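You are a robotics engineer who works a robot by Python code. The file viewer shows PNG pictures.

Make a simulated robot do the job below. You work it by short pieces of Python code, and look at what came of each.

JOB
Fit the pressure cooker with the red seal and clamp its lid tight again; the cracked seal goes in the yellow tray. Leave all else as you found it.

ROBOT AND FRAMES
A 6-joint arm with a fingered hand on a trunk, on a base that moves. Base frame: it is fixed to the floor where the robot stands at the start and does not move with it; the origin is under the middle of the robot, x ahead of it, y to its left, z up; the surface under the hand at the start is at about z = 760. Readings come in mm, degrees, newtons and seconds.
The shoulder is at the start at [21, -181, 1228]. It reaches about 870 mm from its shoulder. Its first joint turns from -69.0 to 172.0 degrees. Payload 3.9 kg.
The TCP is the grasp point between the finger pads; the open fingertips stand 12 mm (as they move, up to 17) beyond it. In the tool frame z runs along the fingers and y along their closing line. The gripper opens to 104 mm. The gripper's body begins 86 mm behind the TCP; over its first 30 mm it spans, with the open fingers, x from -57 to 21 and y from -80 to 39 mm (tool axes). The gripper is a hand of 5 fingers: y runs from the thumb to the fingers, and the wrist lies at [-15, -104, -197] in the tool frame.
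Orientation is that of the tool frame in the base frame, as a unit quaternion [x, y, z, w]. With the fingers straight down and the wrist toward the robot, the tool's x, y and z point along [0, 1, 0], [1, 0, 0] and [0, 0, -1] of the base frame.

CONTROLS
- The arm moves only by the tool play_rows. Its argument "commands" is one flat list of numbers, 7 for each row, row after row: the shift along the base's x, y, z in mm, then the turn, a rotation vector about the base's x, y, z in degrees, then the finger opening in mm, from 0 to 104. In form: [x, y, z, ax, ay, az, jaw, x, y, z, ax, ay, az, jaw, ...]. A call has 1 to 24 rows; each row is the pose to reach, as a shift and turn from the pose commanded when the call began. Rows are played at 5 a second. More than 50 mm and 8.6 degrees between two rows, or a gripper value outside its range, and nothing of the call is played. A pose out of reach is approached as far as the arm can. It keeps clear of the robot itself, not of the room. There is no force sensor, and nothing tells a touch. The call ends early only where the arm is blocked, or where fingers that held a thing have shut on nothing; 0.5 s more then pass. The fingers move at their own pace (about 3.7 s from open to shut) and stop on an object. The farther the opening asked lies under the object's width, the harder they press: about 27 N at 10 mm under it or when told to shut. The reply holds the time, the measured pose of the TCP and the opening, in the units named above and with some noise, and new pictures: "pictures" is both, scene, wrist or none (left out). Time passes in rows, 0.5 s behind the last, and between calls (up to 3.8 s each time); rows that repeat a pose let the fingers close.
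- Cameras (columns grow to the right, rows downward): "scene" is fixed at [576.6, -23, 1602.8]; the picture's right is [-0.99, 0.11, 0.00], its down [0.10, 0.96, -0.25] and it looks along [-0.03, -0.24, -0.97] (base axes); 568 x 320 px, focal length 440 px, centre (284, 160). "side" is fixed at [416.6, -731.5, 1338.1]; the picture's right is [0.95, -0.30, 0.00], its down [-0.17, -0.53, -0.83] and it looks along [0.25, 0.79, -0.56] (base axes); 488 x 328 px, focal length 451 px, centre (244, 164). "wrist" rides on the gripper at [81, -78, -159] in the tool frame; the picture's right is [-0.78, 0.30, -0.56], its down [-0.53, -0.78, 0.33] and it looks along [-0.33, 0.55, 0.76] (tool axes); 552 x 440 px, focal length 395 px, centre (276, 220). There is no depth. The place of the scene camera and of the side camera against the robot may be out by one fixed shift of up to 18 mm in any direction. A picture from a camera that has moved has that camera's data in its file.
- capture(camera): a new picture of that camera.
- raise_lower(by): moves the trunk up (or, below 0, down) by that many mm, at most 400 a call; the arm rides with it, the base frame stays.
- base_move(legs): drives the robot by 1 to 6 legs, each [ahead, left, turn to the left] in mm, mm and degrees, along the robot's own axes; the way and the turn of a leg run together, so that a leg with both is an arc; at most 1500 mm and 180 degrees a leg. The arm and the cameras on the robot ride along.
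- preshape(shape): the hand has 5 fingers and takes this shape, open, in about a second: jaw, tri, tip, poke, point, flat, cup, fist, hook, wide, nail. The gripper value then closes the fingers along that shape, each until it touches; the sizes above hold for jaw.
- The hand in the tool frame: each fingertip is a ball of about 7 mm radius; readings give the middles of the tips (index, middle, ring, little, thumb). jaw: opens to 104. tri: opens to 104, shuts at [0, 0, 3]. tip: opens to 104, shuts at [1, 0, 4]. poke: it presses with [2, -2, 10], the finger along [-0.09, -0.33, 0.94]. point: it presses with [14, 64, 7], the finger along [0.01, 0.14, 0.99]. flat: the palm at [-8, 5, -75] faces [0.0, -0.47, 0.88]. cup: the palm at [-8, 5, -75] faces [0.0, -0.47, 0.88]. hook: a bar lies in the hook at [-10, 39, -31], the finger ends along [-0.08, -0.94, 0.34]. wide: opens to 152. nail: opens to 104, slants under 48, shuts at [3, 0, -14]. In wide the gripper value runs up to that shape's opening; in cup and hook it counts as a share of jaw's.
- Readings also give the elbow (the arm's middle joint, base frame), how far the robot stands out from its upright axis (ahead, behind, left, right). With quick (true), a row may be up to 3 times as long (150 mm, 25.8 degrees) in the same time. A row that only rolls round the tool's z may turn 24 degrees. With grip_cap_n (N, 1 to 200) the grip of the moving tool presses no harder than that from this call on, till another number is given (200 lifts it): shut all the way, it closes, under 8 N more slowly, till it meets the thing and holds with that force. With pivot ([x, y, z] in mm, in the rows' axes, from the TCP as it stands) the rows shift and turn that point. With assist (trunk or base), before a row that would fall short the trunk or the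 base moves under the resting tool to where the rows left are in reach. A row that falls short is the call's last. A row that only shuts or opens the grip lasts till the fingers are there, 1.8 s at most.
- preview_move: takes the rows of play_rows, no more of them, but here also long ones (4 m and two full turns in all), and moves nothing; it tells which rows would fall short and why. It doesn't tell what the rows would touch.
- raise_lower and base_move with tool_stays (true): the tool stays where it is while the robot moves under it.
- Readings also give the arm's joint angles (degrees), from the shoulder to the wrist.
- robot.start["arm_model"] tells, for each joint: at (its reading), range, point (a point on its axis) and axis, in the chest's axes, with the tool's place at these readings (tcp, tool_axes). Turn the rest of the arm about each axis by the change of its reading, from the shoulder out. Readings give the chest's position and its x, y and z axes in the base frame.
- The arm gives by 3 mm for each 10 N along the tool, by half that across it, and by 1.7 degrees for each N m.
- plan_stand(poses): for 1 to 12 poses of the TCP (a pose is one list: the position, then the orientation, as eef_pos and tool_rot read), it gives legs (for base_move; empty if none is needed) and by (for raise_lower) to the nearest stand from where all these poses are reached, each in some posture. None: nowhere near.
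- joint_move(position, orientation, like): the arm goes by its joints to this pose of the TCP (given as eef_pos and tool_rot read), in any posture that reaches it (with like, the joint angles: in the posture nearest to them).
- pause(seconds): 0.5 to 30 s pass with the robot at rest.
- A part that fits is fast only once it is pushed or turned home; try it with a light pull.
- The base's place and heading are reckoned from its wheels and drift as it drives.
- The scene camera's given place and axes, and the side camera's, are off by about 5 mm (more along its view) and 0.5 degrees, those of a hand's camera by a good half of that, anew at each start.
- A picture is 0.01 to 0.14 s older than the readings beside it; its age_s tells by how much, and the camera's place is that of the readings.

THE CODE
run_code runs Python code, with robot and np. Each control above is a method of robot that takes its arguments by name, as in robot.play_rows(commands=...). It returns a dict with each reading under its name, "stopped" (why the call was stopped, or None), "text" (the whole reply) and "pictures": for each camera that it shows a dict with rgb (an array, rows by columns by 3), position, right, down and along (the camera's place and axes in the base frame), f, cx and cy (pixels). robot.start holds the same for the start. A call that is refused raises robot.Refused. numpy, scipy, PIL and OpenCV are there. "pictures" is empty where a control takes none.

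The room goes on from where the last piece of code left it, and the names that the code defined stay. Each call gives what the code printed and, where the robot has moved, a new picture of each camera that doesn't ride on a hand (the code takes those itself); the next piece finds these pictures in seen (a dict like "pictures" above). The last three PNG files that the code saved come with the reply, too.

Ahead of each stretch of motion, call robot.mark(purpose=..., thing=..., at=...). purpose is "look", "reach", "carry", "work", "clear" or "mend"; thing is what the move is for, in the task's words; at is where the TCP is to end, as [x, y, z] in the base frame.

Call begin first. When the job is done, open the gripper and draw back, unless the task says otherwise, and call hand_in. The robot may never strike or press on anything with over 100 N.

Request:
begin()

```text
The code runs in /workdir/runs/start0.
time: 0.0
eef_pos: [369.3, -297.7, 938.8]
tool_rot: [0.707, 0.707, 0.001, -0.001]
opening: 103.7
shape: jaw
fingertips: [[6.6, 58.1, 2.8], [-11.1, 59.4, 3.5], [-28.3, 59.4, 0.0], [-42.8, 56.5, -19.8], [0.5, -59.4, 1.6]]
joint angles: [-25.7, 81.4, 0.0, 144.0, 28.4, -61.2, 65.8]
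elbow: [22.2, -508.2, 1172.3]
trunk travel left (down, up): [-333.0, 125.0]
robot x, y, heading: [-1.5, 3.2, 0.0]
stands out: [444.0, 284.0, 284.0, 586.0]
chest position: [-19.3, -5.6, 1227.7]
chest axes: [[0.9991, 0.0002, -0.0423], [0.0, 1.0, 0.0036], [0.0423, -0.0036, 0.9991]]
at 0 s; pictures: scene, side
```

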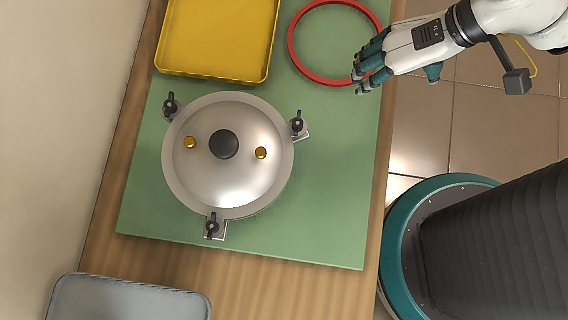

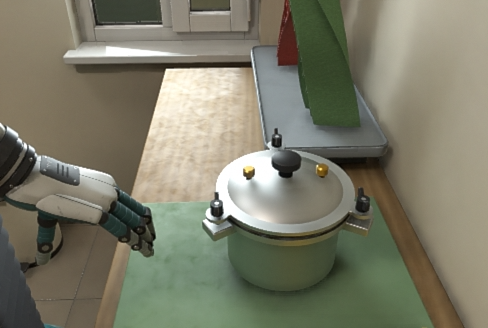

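```python
from PIL import Image
import json
print(robot.start.keys())
print(robot.start['text'])
print(robot.start['arm_model'])
def save(p,name,box=None,s=3):
    im=Image.fromarray(p['rgb'] if isinstance(p,dict) else p)
    if box: im=im.crop(box)
    im=im.resize((int(im.width*s),int(im.height*s)),Image.LANCZOS)
    im.save(name)
P={}
for c in ['scene','side','wrist']:
    r=robot.capture(camera=c)
    P[c]=r['pictures'][c]
    print({k:v for k,v in P[c].items() if k!='rgb'})
save(P['scene'],'a.png');save(P['side'],'b.png');save(P['wrist'],'c.png',s=2)
```

```text
dict_keys(['stopped', 'text', 'time', 'eef_pos', 'tool_rot', 'opening', 'shape', 'fingertips', 'joint angles', 'elbow', 'trunk travel left (down, up)', 'robot x, y, heading', 'stands out', 'chest position', 'chest axes', 'pictures', 'arm_model'])
time: 0.0
eef_pos: [369.3, -297.7, 938.8]
tool_rot: [0.707, 0.707, 0.001, -0.001]
opening: 103.7
shape: jaw
fingertips: [[6.6, 58.1, 2.8], [-11.1, 59.4, 3.5], [-28.3, 59.4, 0.0], [-42.8, 56.5, -19.8], [0.5, -59.4, 1.6]]
joint angles: [-25.7, 81.4, 0.0, 144.0, 28.4, -61.2, 65.8]
elbow: [22.2, -508.2, 1172.3]
trunk travel left (down, up): [-333.0, 125.0]
robot x, y, heading: [-1.5, 3.2, 0.0]
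stands out: [444.0, 284.0, 284.0, 586.0]
chest position: [-19.3, -5.6, 1227.7]
chest axes: [[0.9991, 0.0002, -0.0423], [0.0, 1.0, 0.0036], [0.0423, -0.0036, 0.9991]]
{'at': [-25.73, 81.4, 0.0, 143.98, 28.35, -61.18, 65.84], 'range': [[-66.0, 170.0], [-23.0, 147.0], [0.0, 0.0], [2.0, 144.0], [-164.0, 164.0], [-115.0, 115.0], [-172.0, 172.0]], 'point': [[39.9, -107.2, 1.5], [39.9, -176.9, 1.7], [33.4, -275.1, -11.3], [45.2, -504.3, -54.7], [122.3, -444.3, -81.9], [285.9, -304.6, -76.8], [320.8, -304.8, -119.3]], 'axis': [[-0.0002, -1.0, 0.0036], [-0.9009, 0.0017, 0.4341], [0.0, 0.0, 0.0], [0.4292, -0.1464, 0.8913], [0.5824, 0.7991, -0.1493], [0.7055, -0.4057, 0.581], [0.6345, -0.0036, -0.773]], 'slides': [False, False, False, False, False, False, False], 'tcp': [398.5, -290.6, -269.6], 'tool_axes': [[-0.0008, 1.0, -0.0053], [0.9991, 0.001, 0.0415], [0.0415, -0.0052, -0.9991]]}
{'position': array([ 576.6,  -23. , 1602.8]), 'right': array([-0.9942,  0.108 ,  0.    ]), 'down': array([ 0.1047,  0.9638, -0.2453]), 'along': array([-0.0265, -0.2439, -0.9694]), 'f': 439.6, 'cx': 284.0, 'cy': 160.0, 'age_s': 0.087}
{'position': array([ 416.6, -731.5, 1338.1]), 'right': array([ 0.9535, -0.3013,  0.    ]), 'down': array([-0.1683, -0.5325, -0.8295]), 'along': array([ 0.2499,  0.791 , -0.5585]), 'f': 450.6, 'cx': 244.0, 'cy': 164.0, 'age_s': 0.072}
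{'position': array([ 290.5, -218. , 1098.1]), 'right': array([ 0.2977, -0.7778,  0.5535]), 'down': array([-0.7765, -0.5346, -0.3336]), 'along': array([ 0.5554, -0.3305, -0.7631]), 'f': 395.0, 'cx': 276.0, 'cy': 220.0, 'age_s': 0.034}
at 0 s; pictures: a.png, b.png, c.png
```

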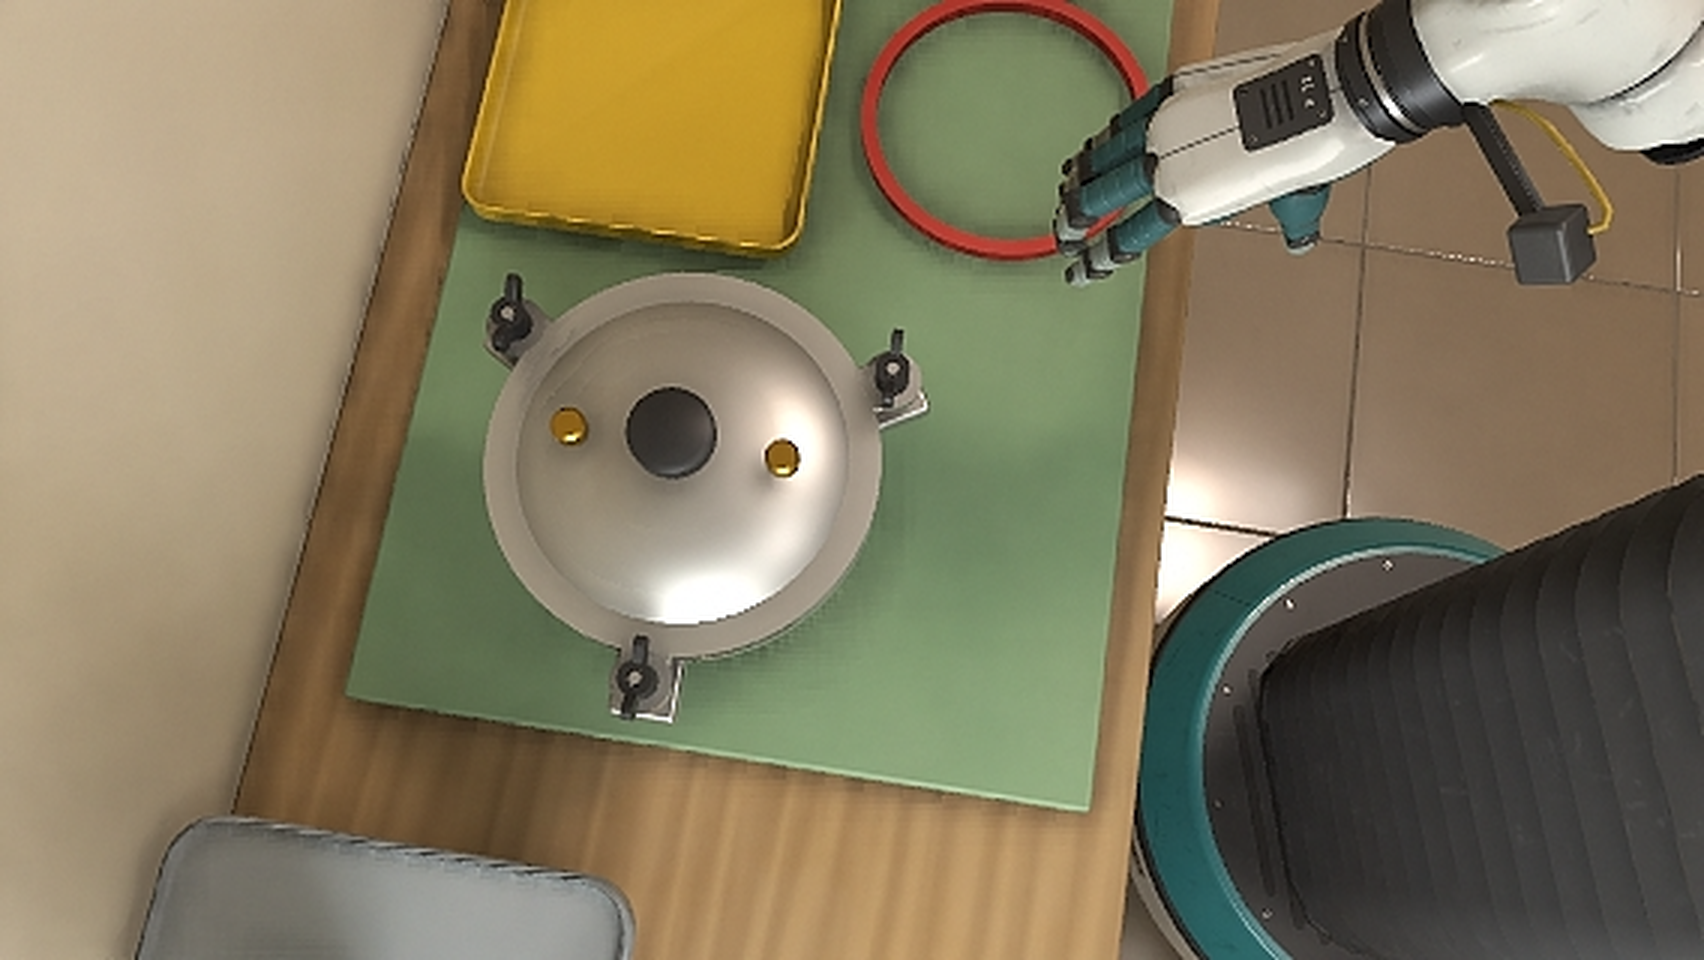

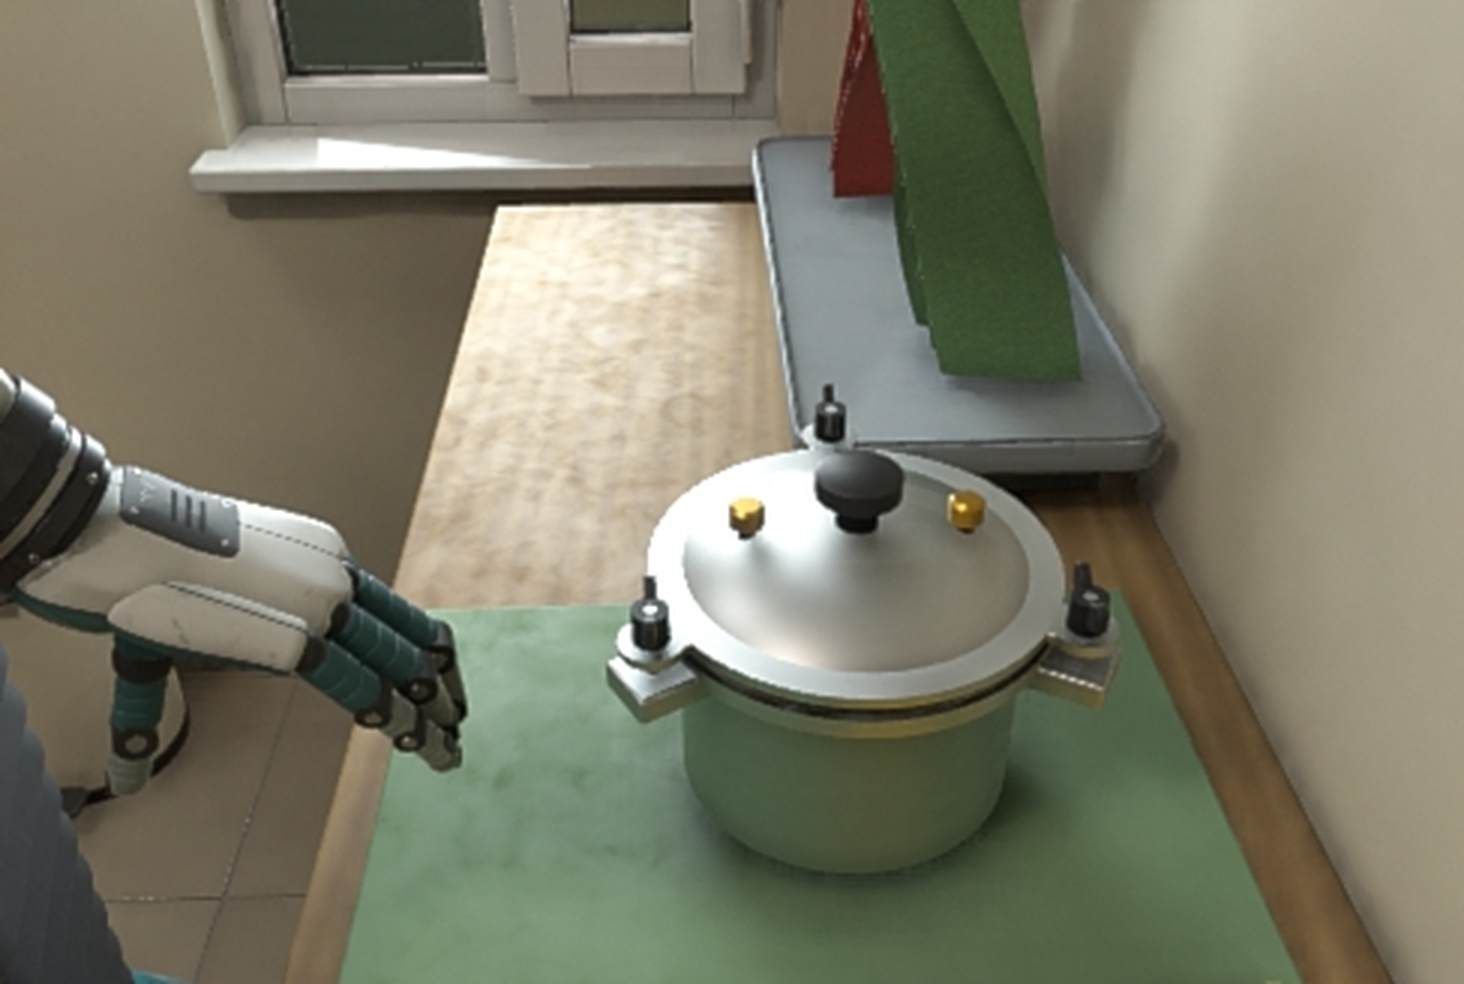

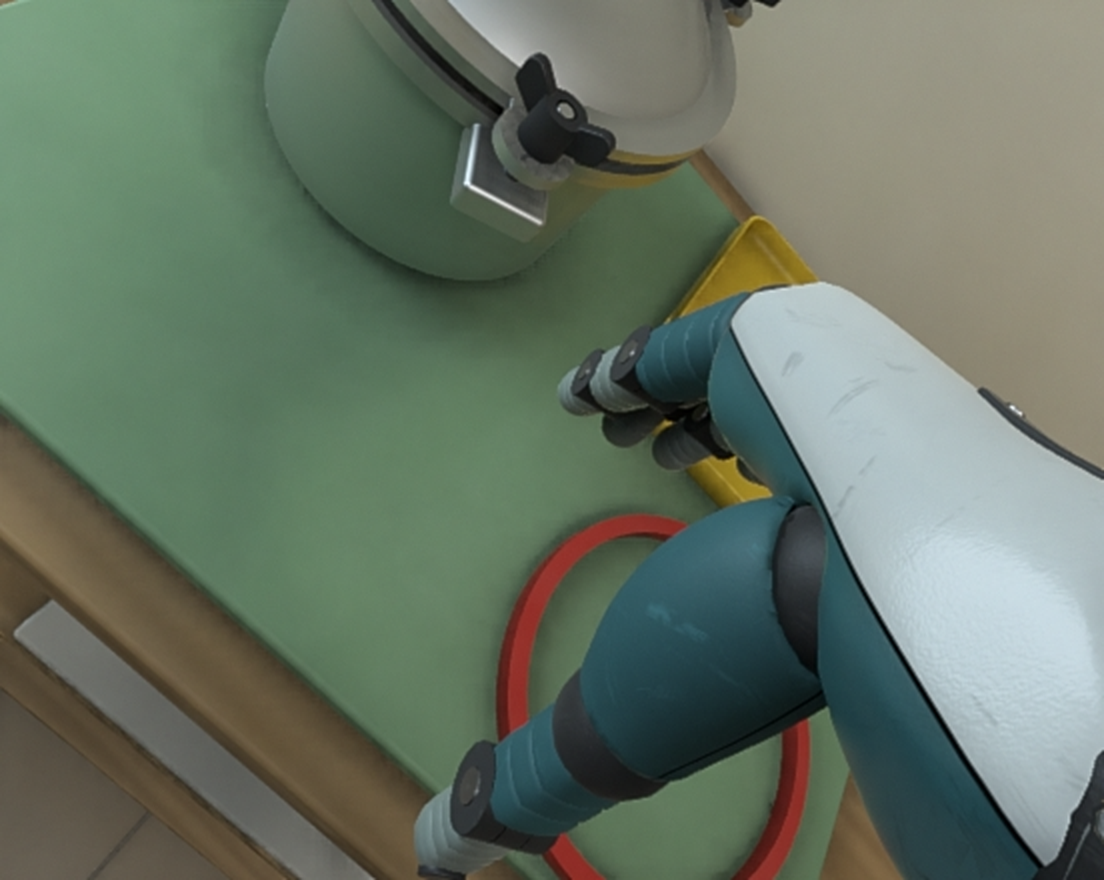

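```python
def cap(c,n=1):
    ps=[robot.capture(camera=c)['pictures'][c] for i in range(n)]
    p=dict(ps[-1]); p['rgb']=np.clip(np.mean([q['rgb'].astype(float) for q in ps],0)+.5,0,255).astype(np.uint8)
    for k in ['position','right','down','along']: p[k]=np.mean([q[k] for q in ps],0)
    return p
for c in P: P[c]=cap(c,6)
P0=dict(P)
def tile(items,name,cols=3):
    ims=[]
    for p,box,s in items:
        im=Image.fromarray(p['rgb']).crop(box); ims.append(im.resize((int(im.width*s),int(im.height*s)),Image.BICUBIC))
    w=max(i.width for i in ims);h=max(i.height for i in ims)
    rows=(len(ims)+cols-1)//cols
    o=Image.new('RGB',(w*min(cols,len(ims)),h*rows))
    for k,i in enumerate(ims): o.paste(i,((k%cols)*w,(k//cols)*h))
    o.save(name)
tile([(P['scene'],(275,100,325,150),10),(P['scene'],(148,82,198,132),10),(P['scene'],(190,200,240,250),10),
(P['side'],(193,188,243,243),10),(P['side'],(335,183,385,238),10),(P['side'],(252,118,302,173),10)],'a.png')
save(P['wrist'],'b.png',(200,0,400,130),7)
print(robot.capture(camera='scene')['text'])
```

```text
taken
at 0 s; pictures: a.png, b.png
```

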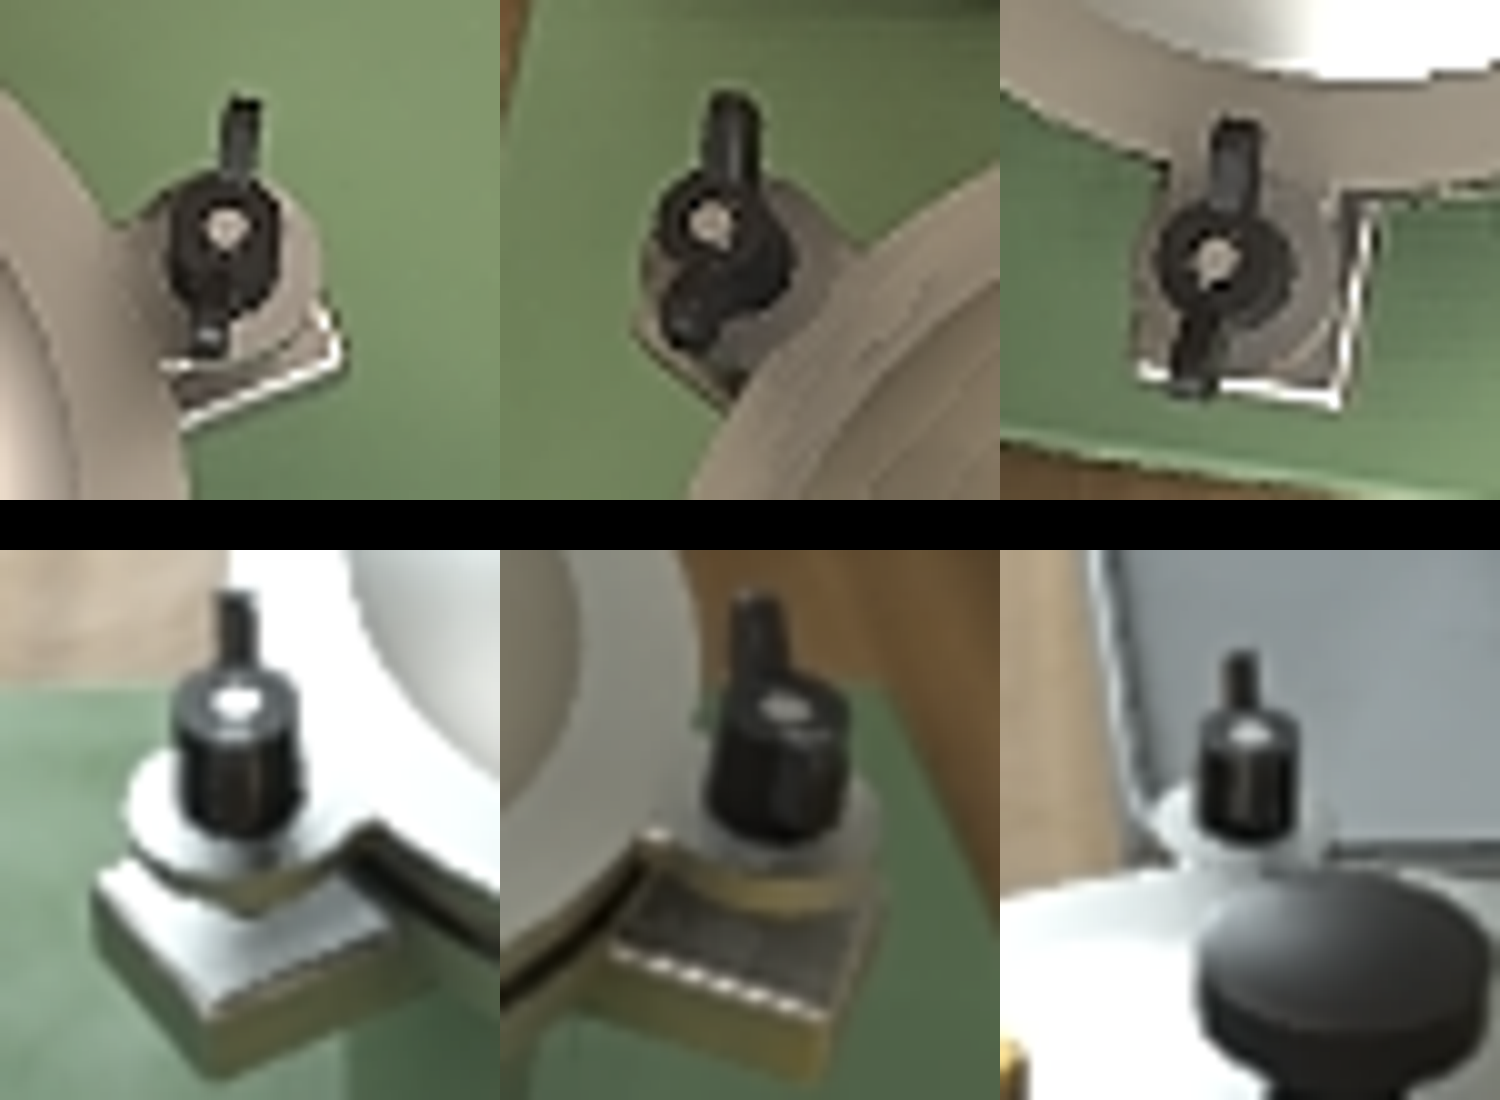

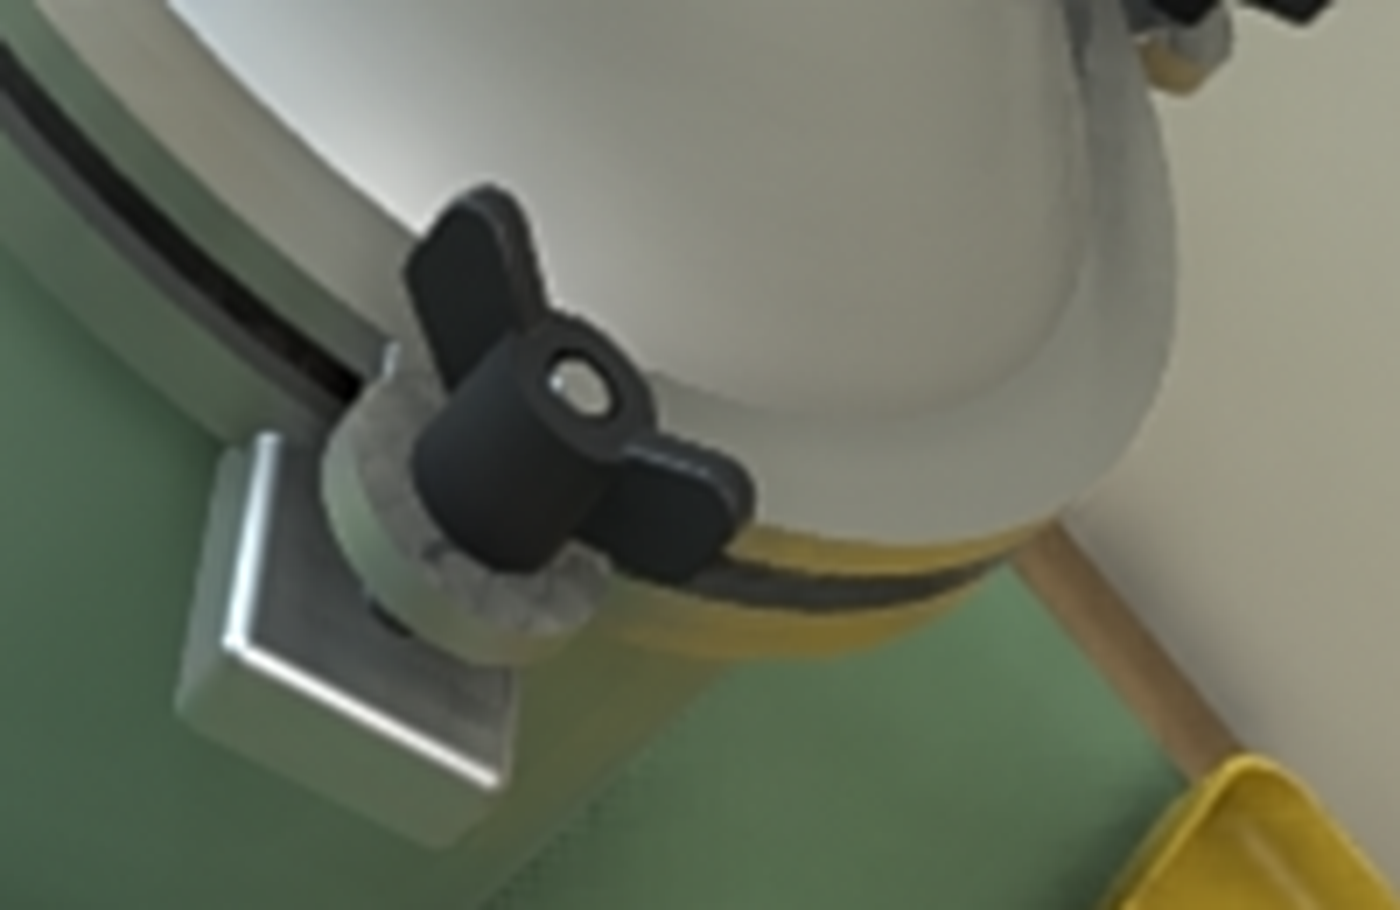

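```python
from scipy.spatial.transform import Rotation as Rot
np.set_printoptions(precision=2,suppress=True,linewidth=150)
def ray(p,u,v):
    d=np.array(p['along'])+np.array(p['right'])*(u-p['cx'])/p['f']+np.array(p['down'])*(v-p['cy'])/p['f']
    return np.array(p['position'],float),d/np.linalg.norm(d)
def tri(obs):
    A=np.zeros((3,3));b=np.zeros(3);rs=[]
    for p,u,v in obs:
        o,d=ray(p,u,v);M=np.eye(3)-np.outer(d,d);A+=M;b+=M@o;rs.append((o,M))
    x=np.linalg.solve(A,b)
    return x,np.array([np.linalg.norm(M@(x-o)) for o,M in rs])
def onz(p,u,v,z):
    o,d=ray(p,u,v);return o+d*(z-o[2])/d[2]
def proj(p,X):
    d=np.array(X,float)-p['position'];z=d@p['along']
    return np.stack([p['cx']+p['f']*(d@p['right'])/z,p['cy']+p['f']*(d@p['down'])/z],-1)
S,D,W=P['scene'],P['side'],P['wrist']
print('A',tri([(S,297.6,122.8),(D,216.6,203.3)]),tri([(S,297.6,122.8),(W,283.1,55.3)]),tri([(W,283.1,55.3),(D,216.6,203.3)]))
A=tri([(S,297.6,122.8),(D,216.6,203.3)])[0]
B,e=tri([(S,169,104.3),(D,363.6,198.7)]);print('B',B,e)
C,e=tri([(S,211.4,226.1),(D,276.8,136.3)]);print('C',C,e)
print('knob',tri([(S,223.7,143.7),(D,286.5,158.5)]))
print((A+B+C)/3,np.linalg.norm(A-B),np.linalg.norm(A-C),np.linalg.norm(C-B))
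R0=Rot.from_quat(robot.start['tool_rot']);tips=R0.apply(robot.start['fingertips'])+robot.start['eef_pos']
from PIL import ImageDraw
def over(p,pts,name,box=None,s=3,r=3,lines=[]):
    im=Image.fromarray(p['rgb'])
    if box is None: box=(0,0,im.width,im.height)
    im=im.crop(box);im=im.resize((int(im.width*s),int(im.height*s)),Image.BICUBIC);d=ImageDraw.Draw(im)
    for X in pts:
        u,v=(proj(p,X)-box[:2])*s;d.ellipse([u-r,v-r,u+r,v+r],outline=(255,0,255))
    for L in lines:
        d.line([tuple(x) for x in (proj(p,L)-box[:2])*s],fill=(0,255,255))
    if name: im.save(name)
    return im
over(S,tips,'a.png',(330,20,470,110),8,r=37);over(D,tips,'b.png',(20,180,170,280),8,r=43);over(W,list(tips)+[A,B],'c.png',None,2,r=6)
```

```text
A (array([ 529.59, -248.41,  938.49]), array([0.73, 0.73])) (array([ 529.85, -250.85,  931.92]), array([0.05, 0.05])) (array([ 527.49, -249.18,  936.43]), array([2.63, 2.63]))
B [ 731.79 -301.65  938.84] [0.73 0.73]
C [677.13 -99.9  938.32] [0.81 0.81]
knob (array([ 645.94, -216.6 ,  970.96]), array([0.42, 0.42]))
[ 646.17 -216.65  938.55] 209.09775821778663 209.34529813431712 209.02345500857464
at 0 s; pictures: a.png, b.png, c.png
```

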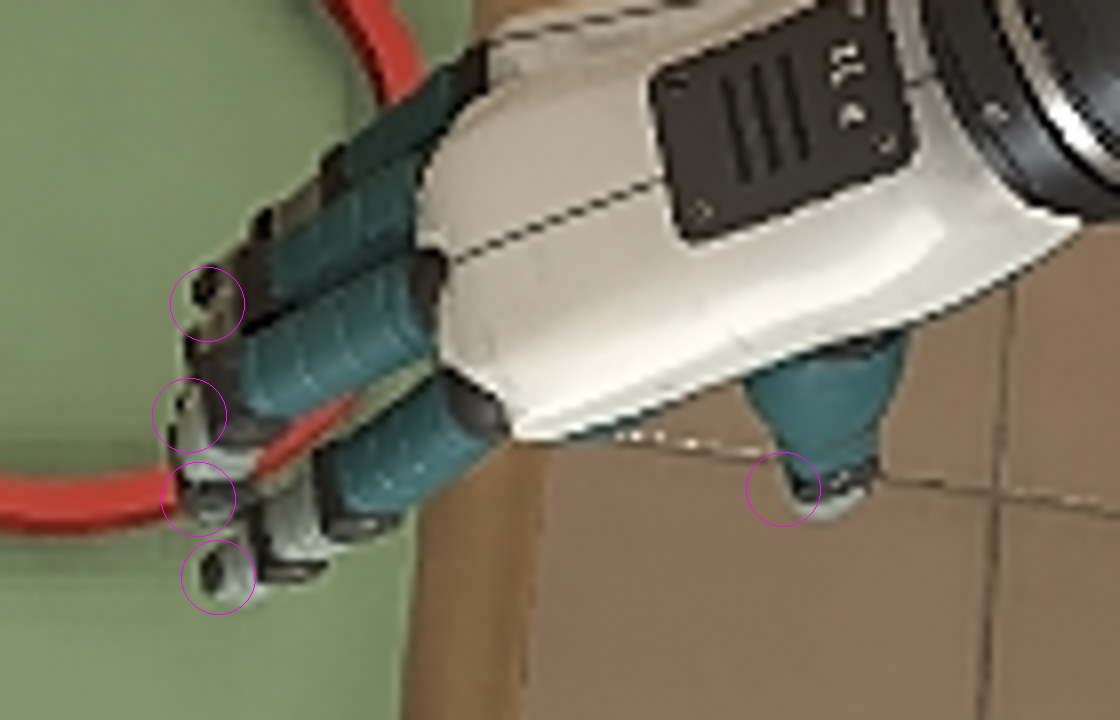

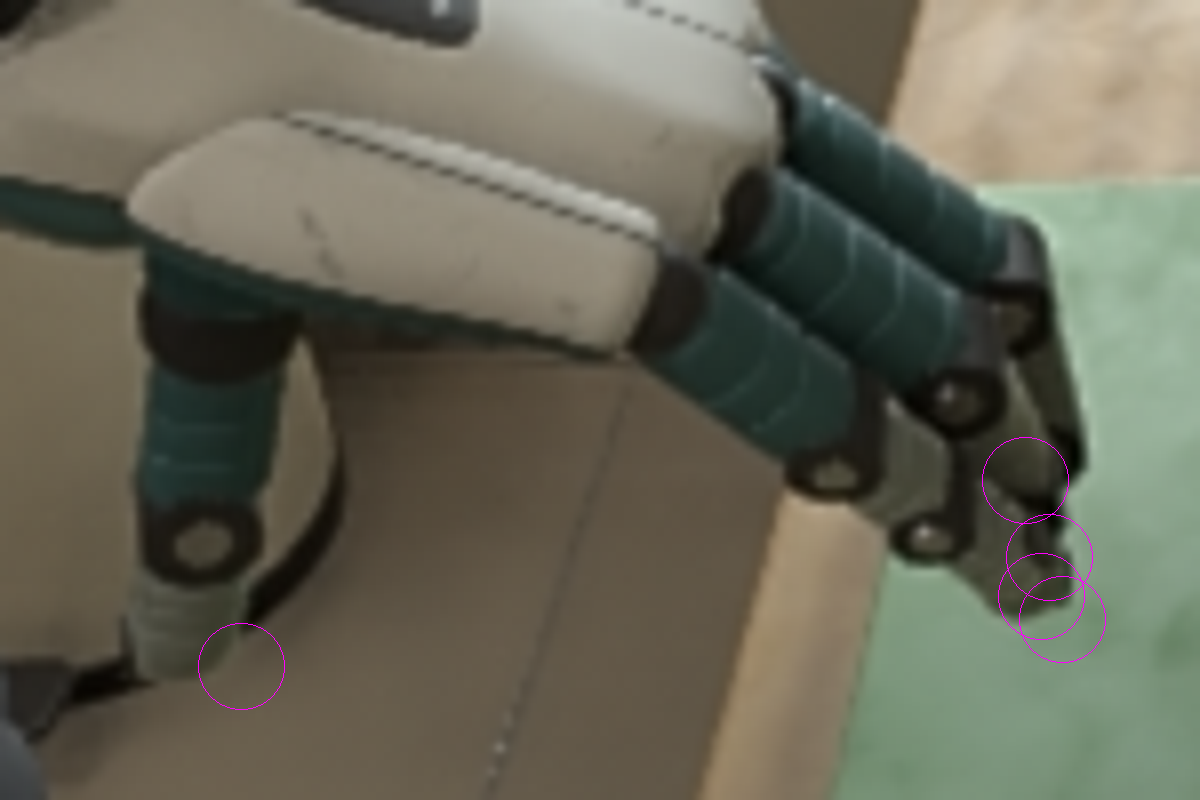

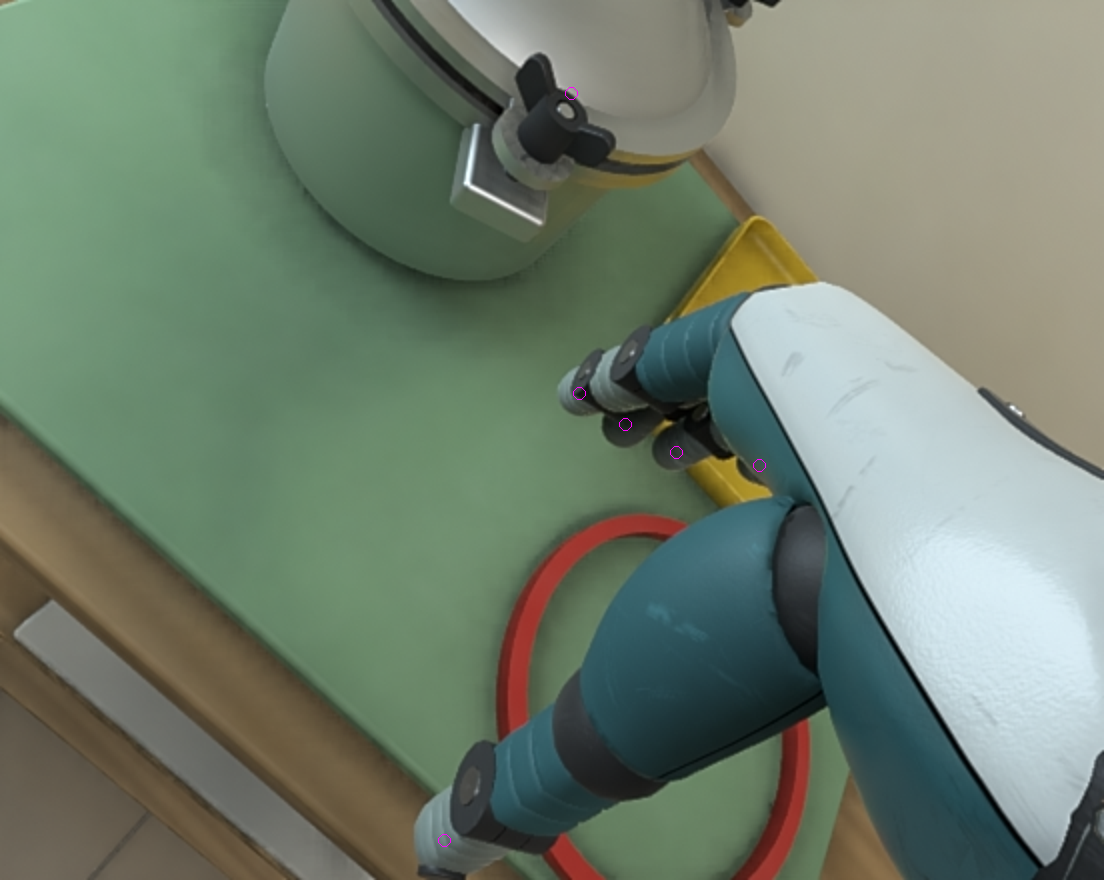

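```python
print('mat corner',tri([(S,116,231),(D,373.5,197.5)]))
for n,(u,v) in dict(matFL=(116,231),matNL=(363,268.5),matN0=(390,0),wall0=(149,0),wall1=(78,270),edge0=(406,0),edge1=(374,319),tray1=(154,68),tray2=(266,84),tray3=(281,0),tray4=(167,0),ringL=(287,38),ringB=(336,86),ringR=(385,42),rack=(210,300),rack2=(65,273)).items():
    print(n,onz(S,u,v,762))
AM=robot.start['arm_model']
Q0=np.array(AM['at']);PT=np.array(AM['point']);AX=np.array(AM['axis']);RG=np.array(AM['range'])
def fk_chest(q):
    R=np.eye(3);t=np.zeros(3);pts=[]
    for i in range(7):
        pts.append(R@PT[i]+t)
        if i==2: continue
        Ri=Rot.from_rotvec(AX[i]/np.linalg.norm(AX[i])*np.radians(q[i]-Q0[i])).as_matrix()
        t=t+R@(PT[i]-Ri@PT[i]);R=R@Ri
    return R@np.array(AM['tcp'])+t,R@np.array(AM['tool_axes']).T,np.array(pts)
def fk(q,ch):
    p,R,pts=fk_chest(q);cp,cR=ch
    return cR@p+cp,cR@R,pts@cR.T+cp
def chest(r): return np.array(r['chest position']),np.array(r['chest axes']).T
CH=chest(robot.start)
print(fk(Q0,CH))
from scipy.optimize import least_squares
IDX=[0,1,3,4,5,6]
def ik(p,R,ch,q0):
    def f(x):
        q=np.zeros(7);q[IDX]=x;pp,RR,_=fk(q,ch)
        return np.r_[pp-p,200*Rot.from_matrix(RR@R.T).as_rotvec()]
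    s=least_squares(f,np.clip(np.array(q0)[IDX],RG[IDX,0]+.01,RG[IDX,1]-.01),bounds=(RG[IDX,0],RG[IDX,1]),max_nfev=40)
    q=np.zeros(7);q[IDX]=s.x;return q,np.linalg.norm(s.fun)
RD=np.array([[0,1,0],[1,0,0],[0,0,-1.]])
def Ry(yaw): return Rot.from_euler('z',yaw,degrees=True).as_matrix()@RD
for n,X in dict(A=A,B=B,C=C).items():
    X=X+[9,0,0]
    q1,e=ik(X,Ry(0),CH,Q0)
    for sg in (1,-1):
        q=q1
        for y in range(0,271,15):
            q,e=ik(X,Ry(sg*y),CH,q)
            print(n,sg*y,q,round(e,1),fk(q,CH)[2][3])
            if e>2: break
```

```text
mat corner (array([ 880.01, -129.1 ,  776.16]), array([0.01, 0.01]))
matFL [ 885.21 -130.92  762.  ]
matNL [430.21 -12.07 762.  ]
matN0 [ 285.86 -566.25  762.  ]
wall0 [ 806.56 -622.81  762.  ]
wall1 [956.38 -66.51 762.  ]
edge0 [ 251.29 -562.49  762.  ]
edge1 [423.9   77.77 762.  ]
tray1 [ 801.53 -460.35  762.  ]
tray2 [ 573.07 -399.37  762.  ]
tray3 [ 521.36 -591.83  762.  ]
tray4 [ 767.67 -618.58  762.  ]
ringL [ 518.44 -499.35  762.  ]
ringB [ 430.09 -379.36  762.  ]
ringR [ 313.23 -467.61  762.  ]
rack [716.42  13.01 762.  ]
rack2 [980.29 -63.68 762.  ]
(array([ 367.44, -295.15,  940.44]), array([[-0.,  1., -0.],
       [ 1.,  0., -0.],
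       [-0., -0., -1.]]), array([[  20.63, -112.8 , 1227.12],
       [  20.64, -182.5 , 1227.07],
       [  13.59, -280.65, 1214.01],
       [  23.55, -509.69, 1169.32],
       [  99.43, -449.58, 1139.1 ],
       [ 263.09, -309.87, 1137.78],
       [ 296.16, -309.91, 1093.84]]))
A 0 [-48.55 147.     0.   107.35  -2.89 -15.67 150.17] 10.3 [ 254.95 -362.78 1378.66]
A 0 [-48.55 147.     0.   107.35  -2.89 -15.67 150.17] 10.3 [ 254.95 -362.78 1378.66]
B 0 [-63.36 147.     0.    67.6   48.06  23.57 104.76] 118.8 [ 285.9  -362.78 1313.73]
B 0 [-63.36 147.     0.    67.6   48.06  23.57 104.76] 118.8 [ 285.9  -362.78 1313.73]
C 0 [-47.13 147.     0.   108.31 -26.03 -28.69 172.  ] 195.4 [ 251.14 -362.78 1384.41]
C 0 [-47.13 147.     0.   108.31 -26.03 -28.69 172.  ] 195.4 [ 251.14 -362.78 1384.41]
at 0 s; pictures: none, as the robot has not moved
```

```python
AXn=AX/np.maximum(np.linalg.norm(AX,axis=1,keepdims=True),1e-9)
KS=[np.array([[0,-a[2],a[1]],[a[2],0,-a[0]],[-a[1],a[0],0]]) for a in AXn];KS2=[k@k for k in KS]
TCP0=np.array(AM['tcp']);TA0=Rot.from_matrix(np.array(AM['tool_axes']).T).as_matrix()
def fkb(q):
    N=len(q);R=np.tile(np.eye(3),(N,1,1));t=np.zeros((N,3));pts=np.zeros((N,7,3));ax=np.zeros((N,7,3))
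    for i in range(7):
        pts[:,i]=R@PT[i]+t;ax[:,i]=R@AXn[i]
        if i==2: continue
        a=np.radians(q[:,i]-Q0[i])[:,None,None]
        Ri=np.eye(3)+np.sin(a)*KS[i]+(1-np.cos(a))*KS2[i]
        t=t+np.einsum('nij,nj->ni',R,PT[i]-Ri@PT[i]);R=R@Ri
    return R@TCP0+t,R@TA0,pts,ax
def ikb(p,R,q,it=40):
    # chest frame, batched
    q=q.copy()
    for k in range(it+1):
        pp,RR,pts,ax=fkb(q)
        e=np.c_[p-pp,200*Rot.from_matrix(R@RR.transpose(0,2,1)).as_rotvec()]
        if k==it:break
        J=np.concatenate([np.cross(ax,pp[:,None]-pts),200*ax],2).transpose(0,2,1)
        dq=np.degrees(np.einsum('nji,nj->ni',J,np.linalg.solve(J@J.transpose(0,2,1)+np.eye(6)*(60 if k<it-8 else 10),e[...,None])[...,0]))
        m=np.abs(dq).max(1,keepdims=True);dq*=np.minimum(1,25/np.maximum(m,1e-9))
        q=np.clip(q+dq,RG[:,0],RG[:,1])
    return q,np.linalg.norm(e,axis=1)
rng=np.random.default_rng(0)
def allik(p,R,ch,N=150):
    cp,cR=ch
    q,e=ikb(np.tile(cR.T@(p-cp),(N,1)),np.tile(cR.T@R,(N,1,1)),rng.uniform(RG[:,0],RG[:,1],(N,7)))
    out=[]
    for qq in q[e<1]:
        if not any(np.abs(qq-o).max()<5 for o in out): out.append(qq)
    return out
for n,X in dict(A=A,B=B,C=C).items():
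    X=X+[9,0,0]
    for y in range(-120,181,20):
        print(n,y,[list(np.round(q[IDX]).astype(int).tolist()) for q in allik(X,Ry(y),CH)])
```

```text
A -120 []
A -100 []
A -80 [[40, -12, 80, -49, -107, 67]]
A -60 [[35, -11, 90, -43, -100, 48], [34, 7, 105, 153, 112, -138]]
A -40 [[32, -8, 98, -31, -96, 30]]
A -20 [[30, -3, 105, -15, -96, 14]]
A 0 [[29, 4, 108, 4, -97, 1]]
A 20 [[30, 12, 107, 24, -98, -11], [31, 31, 94, -137, 86, 165]]
A 40 [[33, 17, 103, 41, -100, -26], [34, 31, 84, -126, 88, 142]]
A 60 [[38, 19, 95, 53, -105, -43], [39, 29, 73, -121, 96, 120]]
A 80 [[44, 18, 84, 58, -114, -61], [46, 26, 62, -122, 106, 99]]
A 100 []
A 120 []
A 140 []
A 160 []
A 180 []
B -120 []
B -100 []
B -80 []
B -60 []
B -40 [[75, 11, 22, 164, 63, -146]]
B -20 [[70, 3, 27, -10, -59, 20]]
B 0 [[73, 7, 25, 7, -58, -7], [75, 18, 15, -162, 53, 159]]
B 20 []
B 40 []
B 60 []
B 80 []
B 100 []
B 120 []
B 140 []
B 160 []
B 180 []
C -120 []
C -100 []
C -80 []
C -60 [[70, -20, 21, -44, -82, 81], [66, -11, 43, 141, 91, -117]]
C -40 [[57, -9, 60, 149, 87, -140], [59, -20, 43, -41, -79, 55]]
C -20 [[54, -18, 55, -30, -75, 30], [53, -5, 66, 163, 82, -160]]
C 0 [[53, -15, 61, -15, -75, 7]]
C 20 [[54, -11, 61, 2, -78, -14]]
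C 40 [[59, -7, 55, 17, -81, -33], [60, 5, 44, -152, 75, 135]]
C 60 [[69, -4, 37, 29, -83, -55], [73, 6, 17, -143, 74, 108]]
C 80 []
C 100 []
C 120 []
C 140 []
C 160 []
C 180 []
at 0 s; pictures: none, as the robot has not moved
```

```python
nn=np.array([0.965,-0.261,0]);tt=np.array([0.261,0.965,0])
def Rz(a): return Rot.from_euler('z',a,degrees=True).as_matrix()
c_off=CH[0]-np.array([-1.5,3.2,0])
stands=[(n_,t_,h,dz) for n_ in (30,70) for t_ in range(-200,301,50) for h in range(-30,76,15) for dz in (-200,-100,0,100)]
def stand_ch(s):
    n_,t_,h,dz=s
    return nn*n_+tt*t_+Rz(h)@c_off+[0,0,dz],Rz(h)@CH[1]
def yawrange(stands,X,Rf=Ry,y0=0):
    cps=np.array([stand_ch(s)[0] for s in stands]);cRs=np.array([stand_ch(s)[1] for s in stands])
    p=np.einsum('nji,nj->ni',cRs,X-cps)
    q0,e0=ikb(p,cRs.transpose(0,2,1)@Rf(y0),np.tile([40,10,0,80,0,-80,0.],(len(stands),1)))
    res=[]
    for sg in(-1,1):
        q=q0;ok=(e0<1)&(q0[:,3]>15);r=np.zeros(len(stands))+y0
        for y in range(10,181,10):
            q,e=ikb(p,cRs.transpose(0,2,1)@Rf(y0+sg*y),q,it=8)
            ok&=(e<1)&(q[:,3]>15);r[ok]=y0+sg*y
        res.append(r)
    return np.array(res).T
YR=np.array([yawrange(stands,X+[9,0,-5]) for X in (A,B,C)])
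w=(YR[:,:,1]-YR[:,:,0]);sc=w.min(0)+w.mean(0)*.1
for i in np.argsort(-sc)[:40]: print(stands[i],YR[:,i].tolist())
print()
for dz in (-200,-100,0,100):
    for i in [i for i in np.argsort(-sc) if stands[i][3]==dz][:5]: print(stands[i],YR[:,i].tolist())
```

```text
(70, -50, 15, 0) [[-60.0, 110.0], [-100.0, 80.0], [-100.0, 120.0]]
(70, -150, 30, 100) [[-70.0, 130.0], [-90.0, 80.0], [-80.0, 110.0]]
(70, -200, 30, 0) [[-50.0, 120.0], [-90.0, 90.0], [-70.0, 110.0]]
(70, -100, 15, 0) [[-70.0, 100.0], [-90.0, 80.0], [-80.0, 110.0]]
(70, -200, 30, 100) [[-70.0, 130.0], [-80.0, 80.0], [-60.0, 100.0]]
(70, 0, 15, 100) [[-80.0, 120.0], [-90.0, 60.0], [-110.0, 120.0]]
(70, -50, 15, 100) [[-90.0, 110.0], [-90.0, 60.0], [-90.0, 110.0]]
(30, -150, 30, 0) [[-40.0, 120.0], [-80.0, 70.0], [-70.0, 100.0]]
(70, -150, 15, 0) [[-70.0, 90.0], [-80.0, 70.0], [-60.0, 100.0]]
(30, -100, 30, 100) [[-70.0, 130.0], [-80.0, 60.0], [-80.0, 100.0]]
(70, 100, 0, 0) [[-80.0, 90.0], [-90.0, 50.0], [-110.0, 100.0]]
(70, 50, 0, 0) [[-80.0, 80.0], [-90.0, 50.0], [-110.0, 110.0]]
(30, -200, 30, 0) [[-50.0, 110.0], [-70.0, 70.0], [-50.0, 90.0]]
(30, 0, 15, 0) [[-60.0, 110.0], [-80.0, 50.0], [-100.0, 110.0]]
(70, -100, 15, 100) [[-90.0, 110.0], [-70.0, 60.0], [-70.0, 100.0]]
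(70, 150, 0, 0) [[-70.0, 90.0], [-90.0, 40.0], [-100.0, 90.0]]
(30, -50, 15, 0) [[-70.0, 100.0], [-80.0, 50.0], [-80.0, 100.0]]
(30, -150, 30, 100) [[-70.0, 130.0], [-70.0, 60.0], [-60.0, 90.0]]
(30, 50, 15, 100) [[-90.0, 110.0], [-80.0, 40.0], [-100.0, 100.0]]
(30, -100, 15, 0) [[-70.0, 100.0], [-70.0, 50.0], [-70.0, 90.0]]
(70, -150, 15, 100) [[-90.0, 110.0], [-60.0, 60.0], [-50.0, 80.0]]
(30, -200, 30, 100) [[-80.0, 120.0], [-60.0, 60.0], [-40.0, 80.0]]
(70, 150, 0, 100) [[-100.0, 100.0], [-80.0, 30.0], [-120.0, 100.0]]
(70, 100, 0, 100) [[-100.0, 100.0], [-80.0, 30.0], [-110.0, 100.0]]
(70, -100, 30, 100) [[-70.0, 40.0], [-100.0, 80.0], [-100.0, 120.0]]
(70, 50, 0, 100) [[-110.0, 90.0], [-70.0, 40.0], [-90.0, 90.0]]
(30, 0, 15, 100) [[-90.0, 110.0], [-70.0, 40.0], [-90.0, 90.0]]
(70, 0, 0, 100) [[-110.0, 90.0], [-70.0, 40.0], [-20.0, 90.0]]
(30, -150, 15, 0) [[-70.0, 90.0], [-60.0, 50.0], [-50.0, 80.0]]
(70, 200, 0, 100) [[-100.0, 100.0], [-80.0, 20.0], [-130.0, 100.0]]
(30, -50, 15, 100) [[-90.0, 110.0], [-60.0, 40.0], [-70.0, 80.0]]
(70, 0, 0, 0) [[-90.0, 80.0], [-80.0, 50.0], [0.0, 100.0]]
(70, -200, 15, 100) [[-20.0, 110.0], [-50.0, 50.0], [-30.0, 70.0]]
(70, 250, 0, 100) [[-110.0, 100.0], [-80.0, 10.0], [-140.0, 100.0]]
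(70, 50, 15, 100) [[-80.0, 10.0], [-100.0, 60.0], [-120.0, 120.0]]
(30, 150, 0, 0) [[-80.0, 80.0], [-70.0, 20.0], [-110.0, 90.0]]
(30, 100, 0, 0) [[-80.0, 80.0], [-70.0, 20.0], [-100.0, 90.0]]
(30, 50, 0, 0) [[-90.0, 80.0], [-60.0, 30.0], [-90.0, 80.0]]
(30, -100, 15, 100) [[-90.0, 110.0], [-50.0, 40.0], [-50.0, 80.0]]
(30, 0, 0, 0) [[-90.0, 80.0], [-60.0, 30.0], [-70.0, 80.0]]

(30, 200, 0, -200) [[-20.0, 60.0], [-70.0, 10.0], [-70.0, 40.0]]
(30, 150, 0, -200) [[0.0, 50.0], [-70.0, 20.0], [-70.0, 50.0]]
(70, -200, 30, -200) [[0.0, 0.0], [-70.0, 90.0], [-60.0, 110.0]]
(30, -150, 30, -200) [[0.0, 0.0], [-80.0, 70.0], [-60.0, 100.0]]
(70, -150, 15, -200) [[0.0, 0.0], [-80.0, 70.0], [-60.0, 100.0]]
(70, 100, 0, -100) [[-10.0, 80.0], [-90.0, 50.0], [-80.0, 60.0]]
(30, 150, 0, -100) [[-30.0, 70.0], [-70.0, 20.0], [-90.0, 80.0]]
(70, 150, -15, -100) [[-80.0, 40.0], [-70.0, 20.0], [-10.0, 90.0]]
(30, -200, 15, -100) [[-60.0, 30.0], [-50.0, 50.0], [-30.0, 70.0]]
(30, 100, 0, -100) [[-10.0, 70.0], [-70.0, 30.0], [-100.0, 90.0]]
(70, -50, 15, 0) [[-60.0, 110.0], [-100.0, 80.0], [-100.0, 120.0]]
(70, -200, 30, 0) [[-50.0, 120.0], [-90.0, 90.0], [-70.0, 110.0]]
(70, -100, 15, 0) [[-70.0, 100.0], [-90.0, 80.0], [-80.0, 110.0]]
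(30, -150, 30, 0) [[-40.0, 120.0], [-80.0, 70.0], [-70.0, 100.0]]
(70, -150, 15, 0) [[-70.0, 90.0], [-80.0, 70.0], [-60.0, 100.0]]
(70, -150, 30, 100) [[-70.0, 130.0], [-90.0, 80.0], [-80.0, 110.0]]
(70, -200, 30, 100) [[-70.0, 130.0], [-80.0, 80.0], [-60.0, 100.0]]
(70, 0, 15, 100) [[-80.0, 120.0], [-90.0, 60.0], [-110.0, 120.0]]
(70, -50, 15, 100) [[-90.0, 110.0], [-90.0, 60.0], [-90.0, 110.0]]
(30, -100, 30, 100) [[-70.0, 130.0], [-80.0, 60.0], [-80.0, 100.0]]
at 0 s; pictures: none, as the robot has not moved
```

```python
for nme,(u,v) in dict(edge1=(0,528),edge2=(370,845),mat1=(0,410),mat2=(440,788),h1=(15,633),h2=(290,878)).items():
    print(nme,[ (np.round(onz(W,u/2,v/2,z)@nn),np.round(onz(W,u/2,v/2,z)@tt)) for z in (760,750,650,550)])
stands=[(n_,t_,h,dz) for n_ in (60,) for t_ in range(-175,101,25) for h in range(0,41,5) for dz in (0,30,60,90)]
for tilt in (0,5,10,15):
    Rf=lambda y:Ry(y)@Rot.from_euler('x',tilt,degrees=True).as_matrix()
    print('tilt',tilt,Rf(0)@[-15,-104,-197])
    YR=np.array([yawrange(stands,X+[7,0,-10],Rf) for X in (A,B,C)])
    w=(YR[:,:,1]-YR[:,:,0]);sc=w.min(0)+w.mean(0)*.1
    for i in np.argsort(-sc)[:8]: print(stands[i],YR[:,i].tolist())
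save(W,'a.png',(0,180,260,440),4)
```

```text
edge1 [(np.float64(398.0), np.float64(-73.0)), (np.float64(399.0), np.float64(-71.0)), (np.float64(417.0), np.float64(-53.0)), (np.float64(435.0), np.float64(-35.0))]
edge2 [(np.float64(400.0), np.float64(-258.0)), (np.float64(402.0), np.float64(-262.0)), (np.float64(420.0), np.float64(-298.0)), (np.float64(439.0), np.float64(-335.0))]
mat1 [(np.float64(427.0), np.float64(-38.0)), (np.float64(430.0), np.float64(-36.0)), (np.float64(457.0), np.float64(-7.0)), (np.float64(483.0), np.float64(21.0))]
mat2 [(np.float64(434.0), np.float64(-270.0)), (np.float64(437.0), np.float64(-274.0)), (np.float64(466.0), np.float64(-314.0)), (np.float64(495.0), np.float64(-354.0))]
h1 [(np.float64(376.0), np.float64(-105.0)), (np.float64(377.0), np.float64(-104.0)), (np.float64(389.0), np.float64(-95.0)), (np.float64(400.0), np.float64(-86.0))]
h2 [(np.float64(374.0), np.float64(-239.0)), (np.float64(375.0), np.float64(-242.0)), (np.float64(385.0), np.float64(-273.0)), (np.float64(396.0), np.float64(-304.0))]
tilt 0 [-104.  -15.  197.]
(60, -100, 25, 30) [[-60.0, 120.0], [-100.0, 80.0], [-90.0, 120.0]]
(60, -150, 30, 30) [[-50.0, 130.0], [-90.0, 90.0], [-80.0, 120.0]]
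(60, -175, 35, 60) [[-50.0, 140.0], [-90.0, 90.0], [-80.0, 110.0]]
(60, -50, 20, 60) [[-70.0, 120.0], [-100.0, 70.0], [-100.0, 120.0]]
(60, -75, 20, 0) [[-60.0, 110.0], [-100.0, 80.0], [-100.0, 120.0]]
(60, -25, 15, 0) [[-60.0, 110.0], [-100.0, 70.0], [-110.0, 120.0]]
(60, -100, 25, 60) [[-70.0, 120.0], [-90.0, 80.0], [-90.0, 120.0]]
(60, -125, 25, 0) [[-50.0, 120.0], [-100.0, 80.0], [-90.0, 120.0]]
tilt 5 [-86.43 -15.   205.31]
(60, -150, 35, 90) [[-50.0, 140.0], [-100.0, 90.0], [-90.0, 120.0]]
(60, -100, 30, 90) [[-60.0, 140.0], [-100.0, 80.0], [-110.0, 130.0]]
(60, -75, 25, 60) [[-50.0, 130.0], [-100.0, 80.0], [-110.0, 130.0]]
(60, -125, 30, 60) [[-50.0, 130.0], [-100.0, 90.0], [-100.0, 120.0]]
(60, -75, 25, 90) [[-60.0, 130.0], [-100.0, 80.0], [-100.0, 120.0]]
(60, -100, 25, 60) [[-60.0, 120.0], [-100.0, 80.0], [-100.0, 120.0]]
(60, -125, 30, 90) [[-60.0, 130.0], [-100.0, 80.0], [-90.0, 120.0]]
(60, -150, 30, 60) [[-50.0, 130.0], [-100.0, 90.0], [-90.0, 120.0]]
tilt 10 [-68.21 -15.   212.07]
(60, -50, 25, 90) [[-60.0, 130.0], [-110.0, 80.0], [-140.0, 150.0]]
(60, -100, 30, 90) [[-50.0, 140.0], [-110.0, 90.0], [-120.0, 140.0]]
(60, -75, 25, 90) [[-60.0, 130.0], [-110.0, 80.0], [-120.0, 130.0]]
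(60, -175, 40, 90) [[-40.0, 150.0], [-110.0, 100.0], [-100.0, 130.0]]
(60, -150, 35, 90) [[-50.0, 140.0], [-110.0, 90.0], [-100.0, 130.0]]
(60, -175, 35, 90) [[-50.0, 140.0], [-100.0, 90.0], [-90.0, 120.0]]
(60, 0, 20, 90) [[-60.0, 130.0], [-110.0, 70.0], [-150.0, 160.0]]
(60, -125, 30, 90) [[-50.0, 130.0], [-100.0, 80.0], [-100.0, 130.0]]
tilt 15 [-49.47 -15.   217.2 ]
(60, -75, 30, 90) [[-50.0, 150.0], [-130.0, 100.0], [-110.0, 180.0]]
(60, -25, 25, 90) [[-60.0, 140.0], [-130.0, 80.0], [-110.0, 150.0]]
(60, -125, 35, 90) [[-40.0, 150.0], [-130.0, 100.0], [-140.0, 180.0]]
(60, -100, 30, 90) [[-50.0, 140.0], [-120.0, 90.0], [-140.0, 180.0]]
(60, -175, 40, 90) [[-40.0, 150.0], [-130.0, 110.0], [-130.0, 150.0]]
(60, 0, 20, 90) [[-60.0, 130.0], [-120.0, 70.0], [-120.0, 160.0]]
(60, 25, 20, 90) [[-60.0, 140.0], [-120.0, 70.0], [-110.0, 130.0]]
(60, -175, 40, 60) [[-30.0, 150.0], [-140.0, 120.0], [-140.0, 170.0]]
at 0 s; pictures: a.png
```

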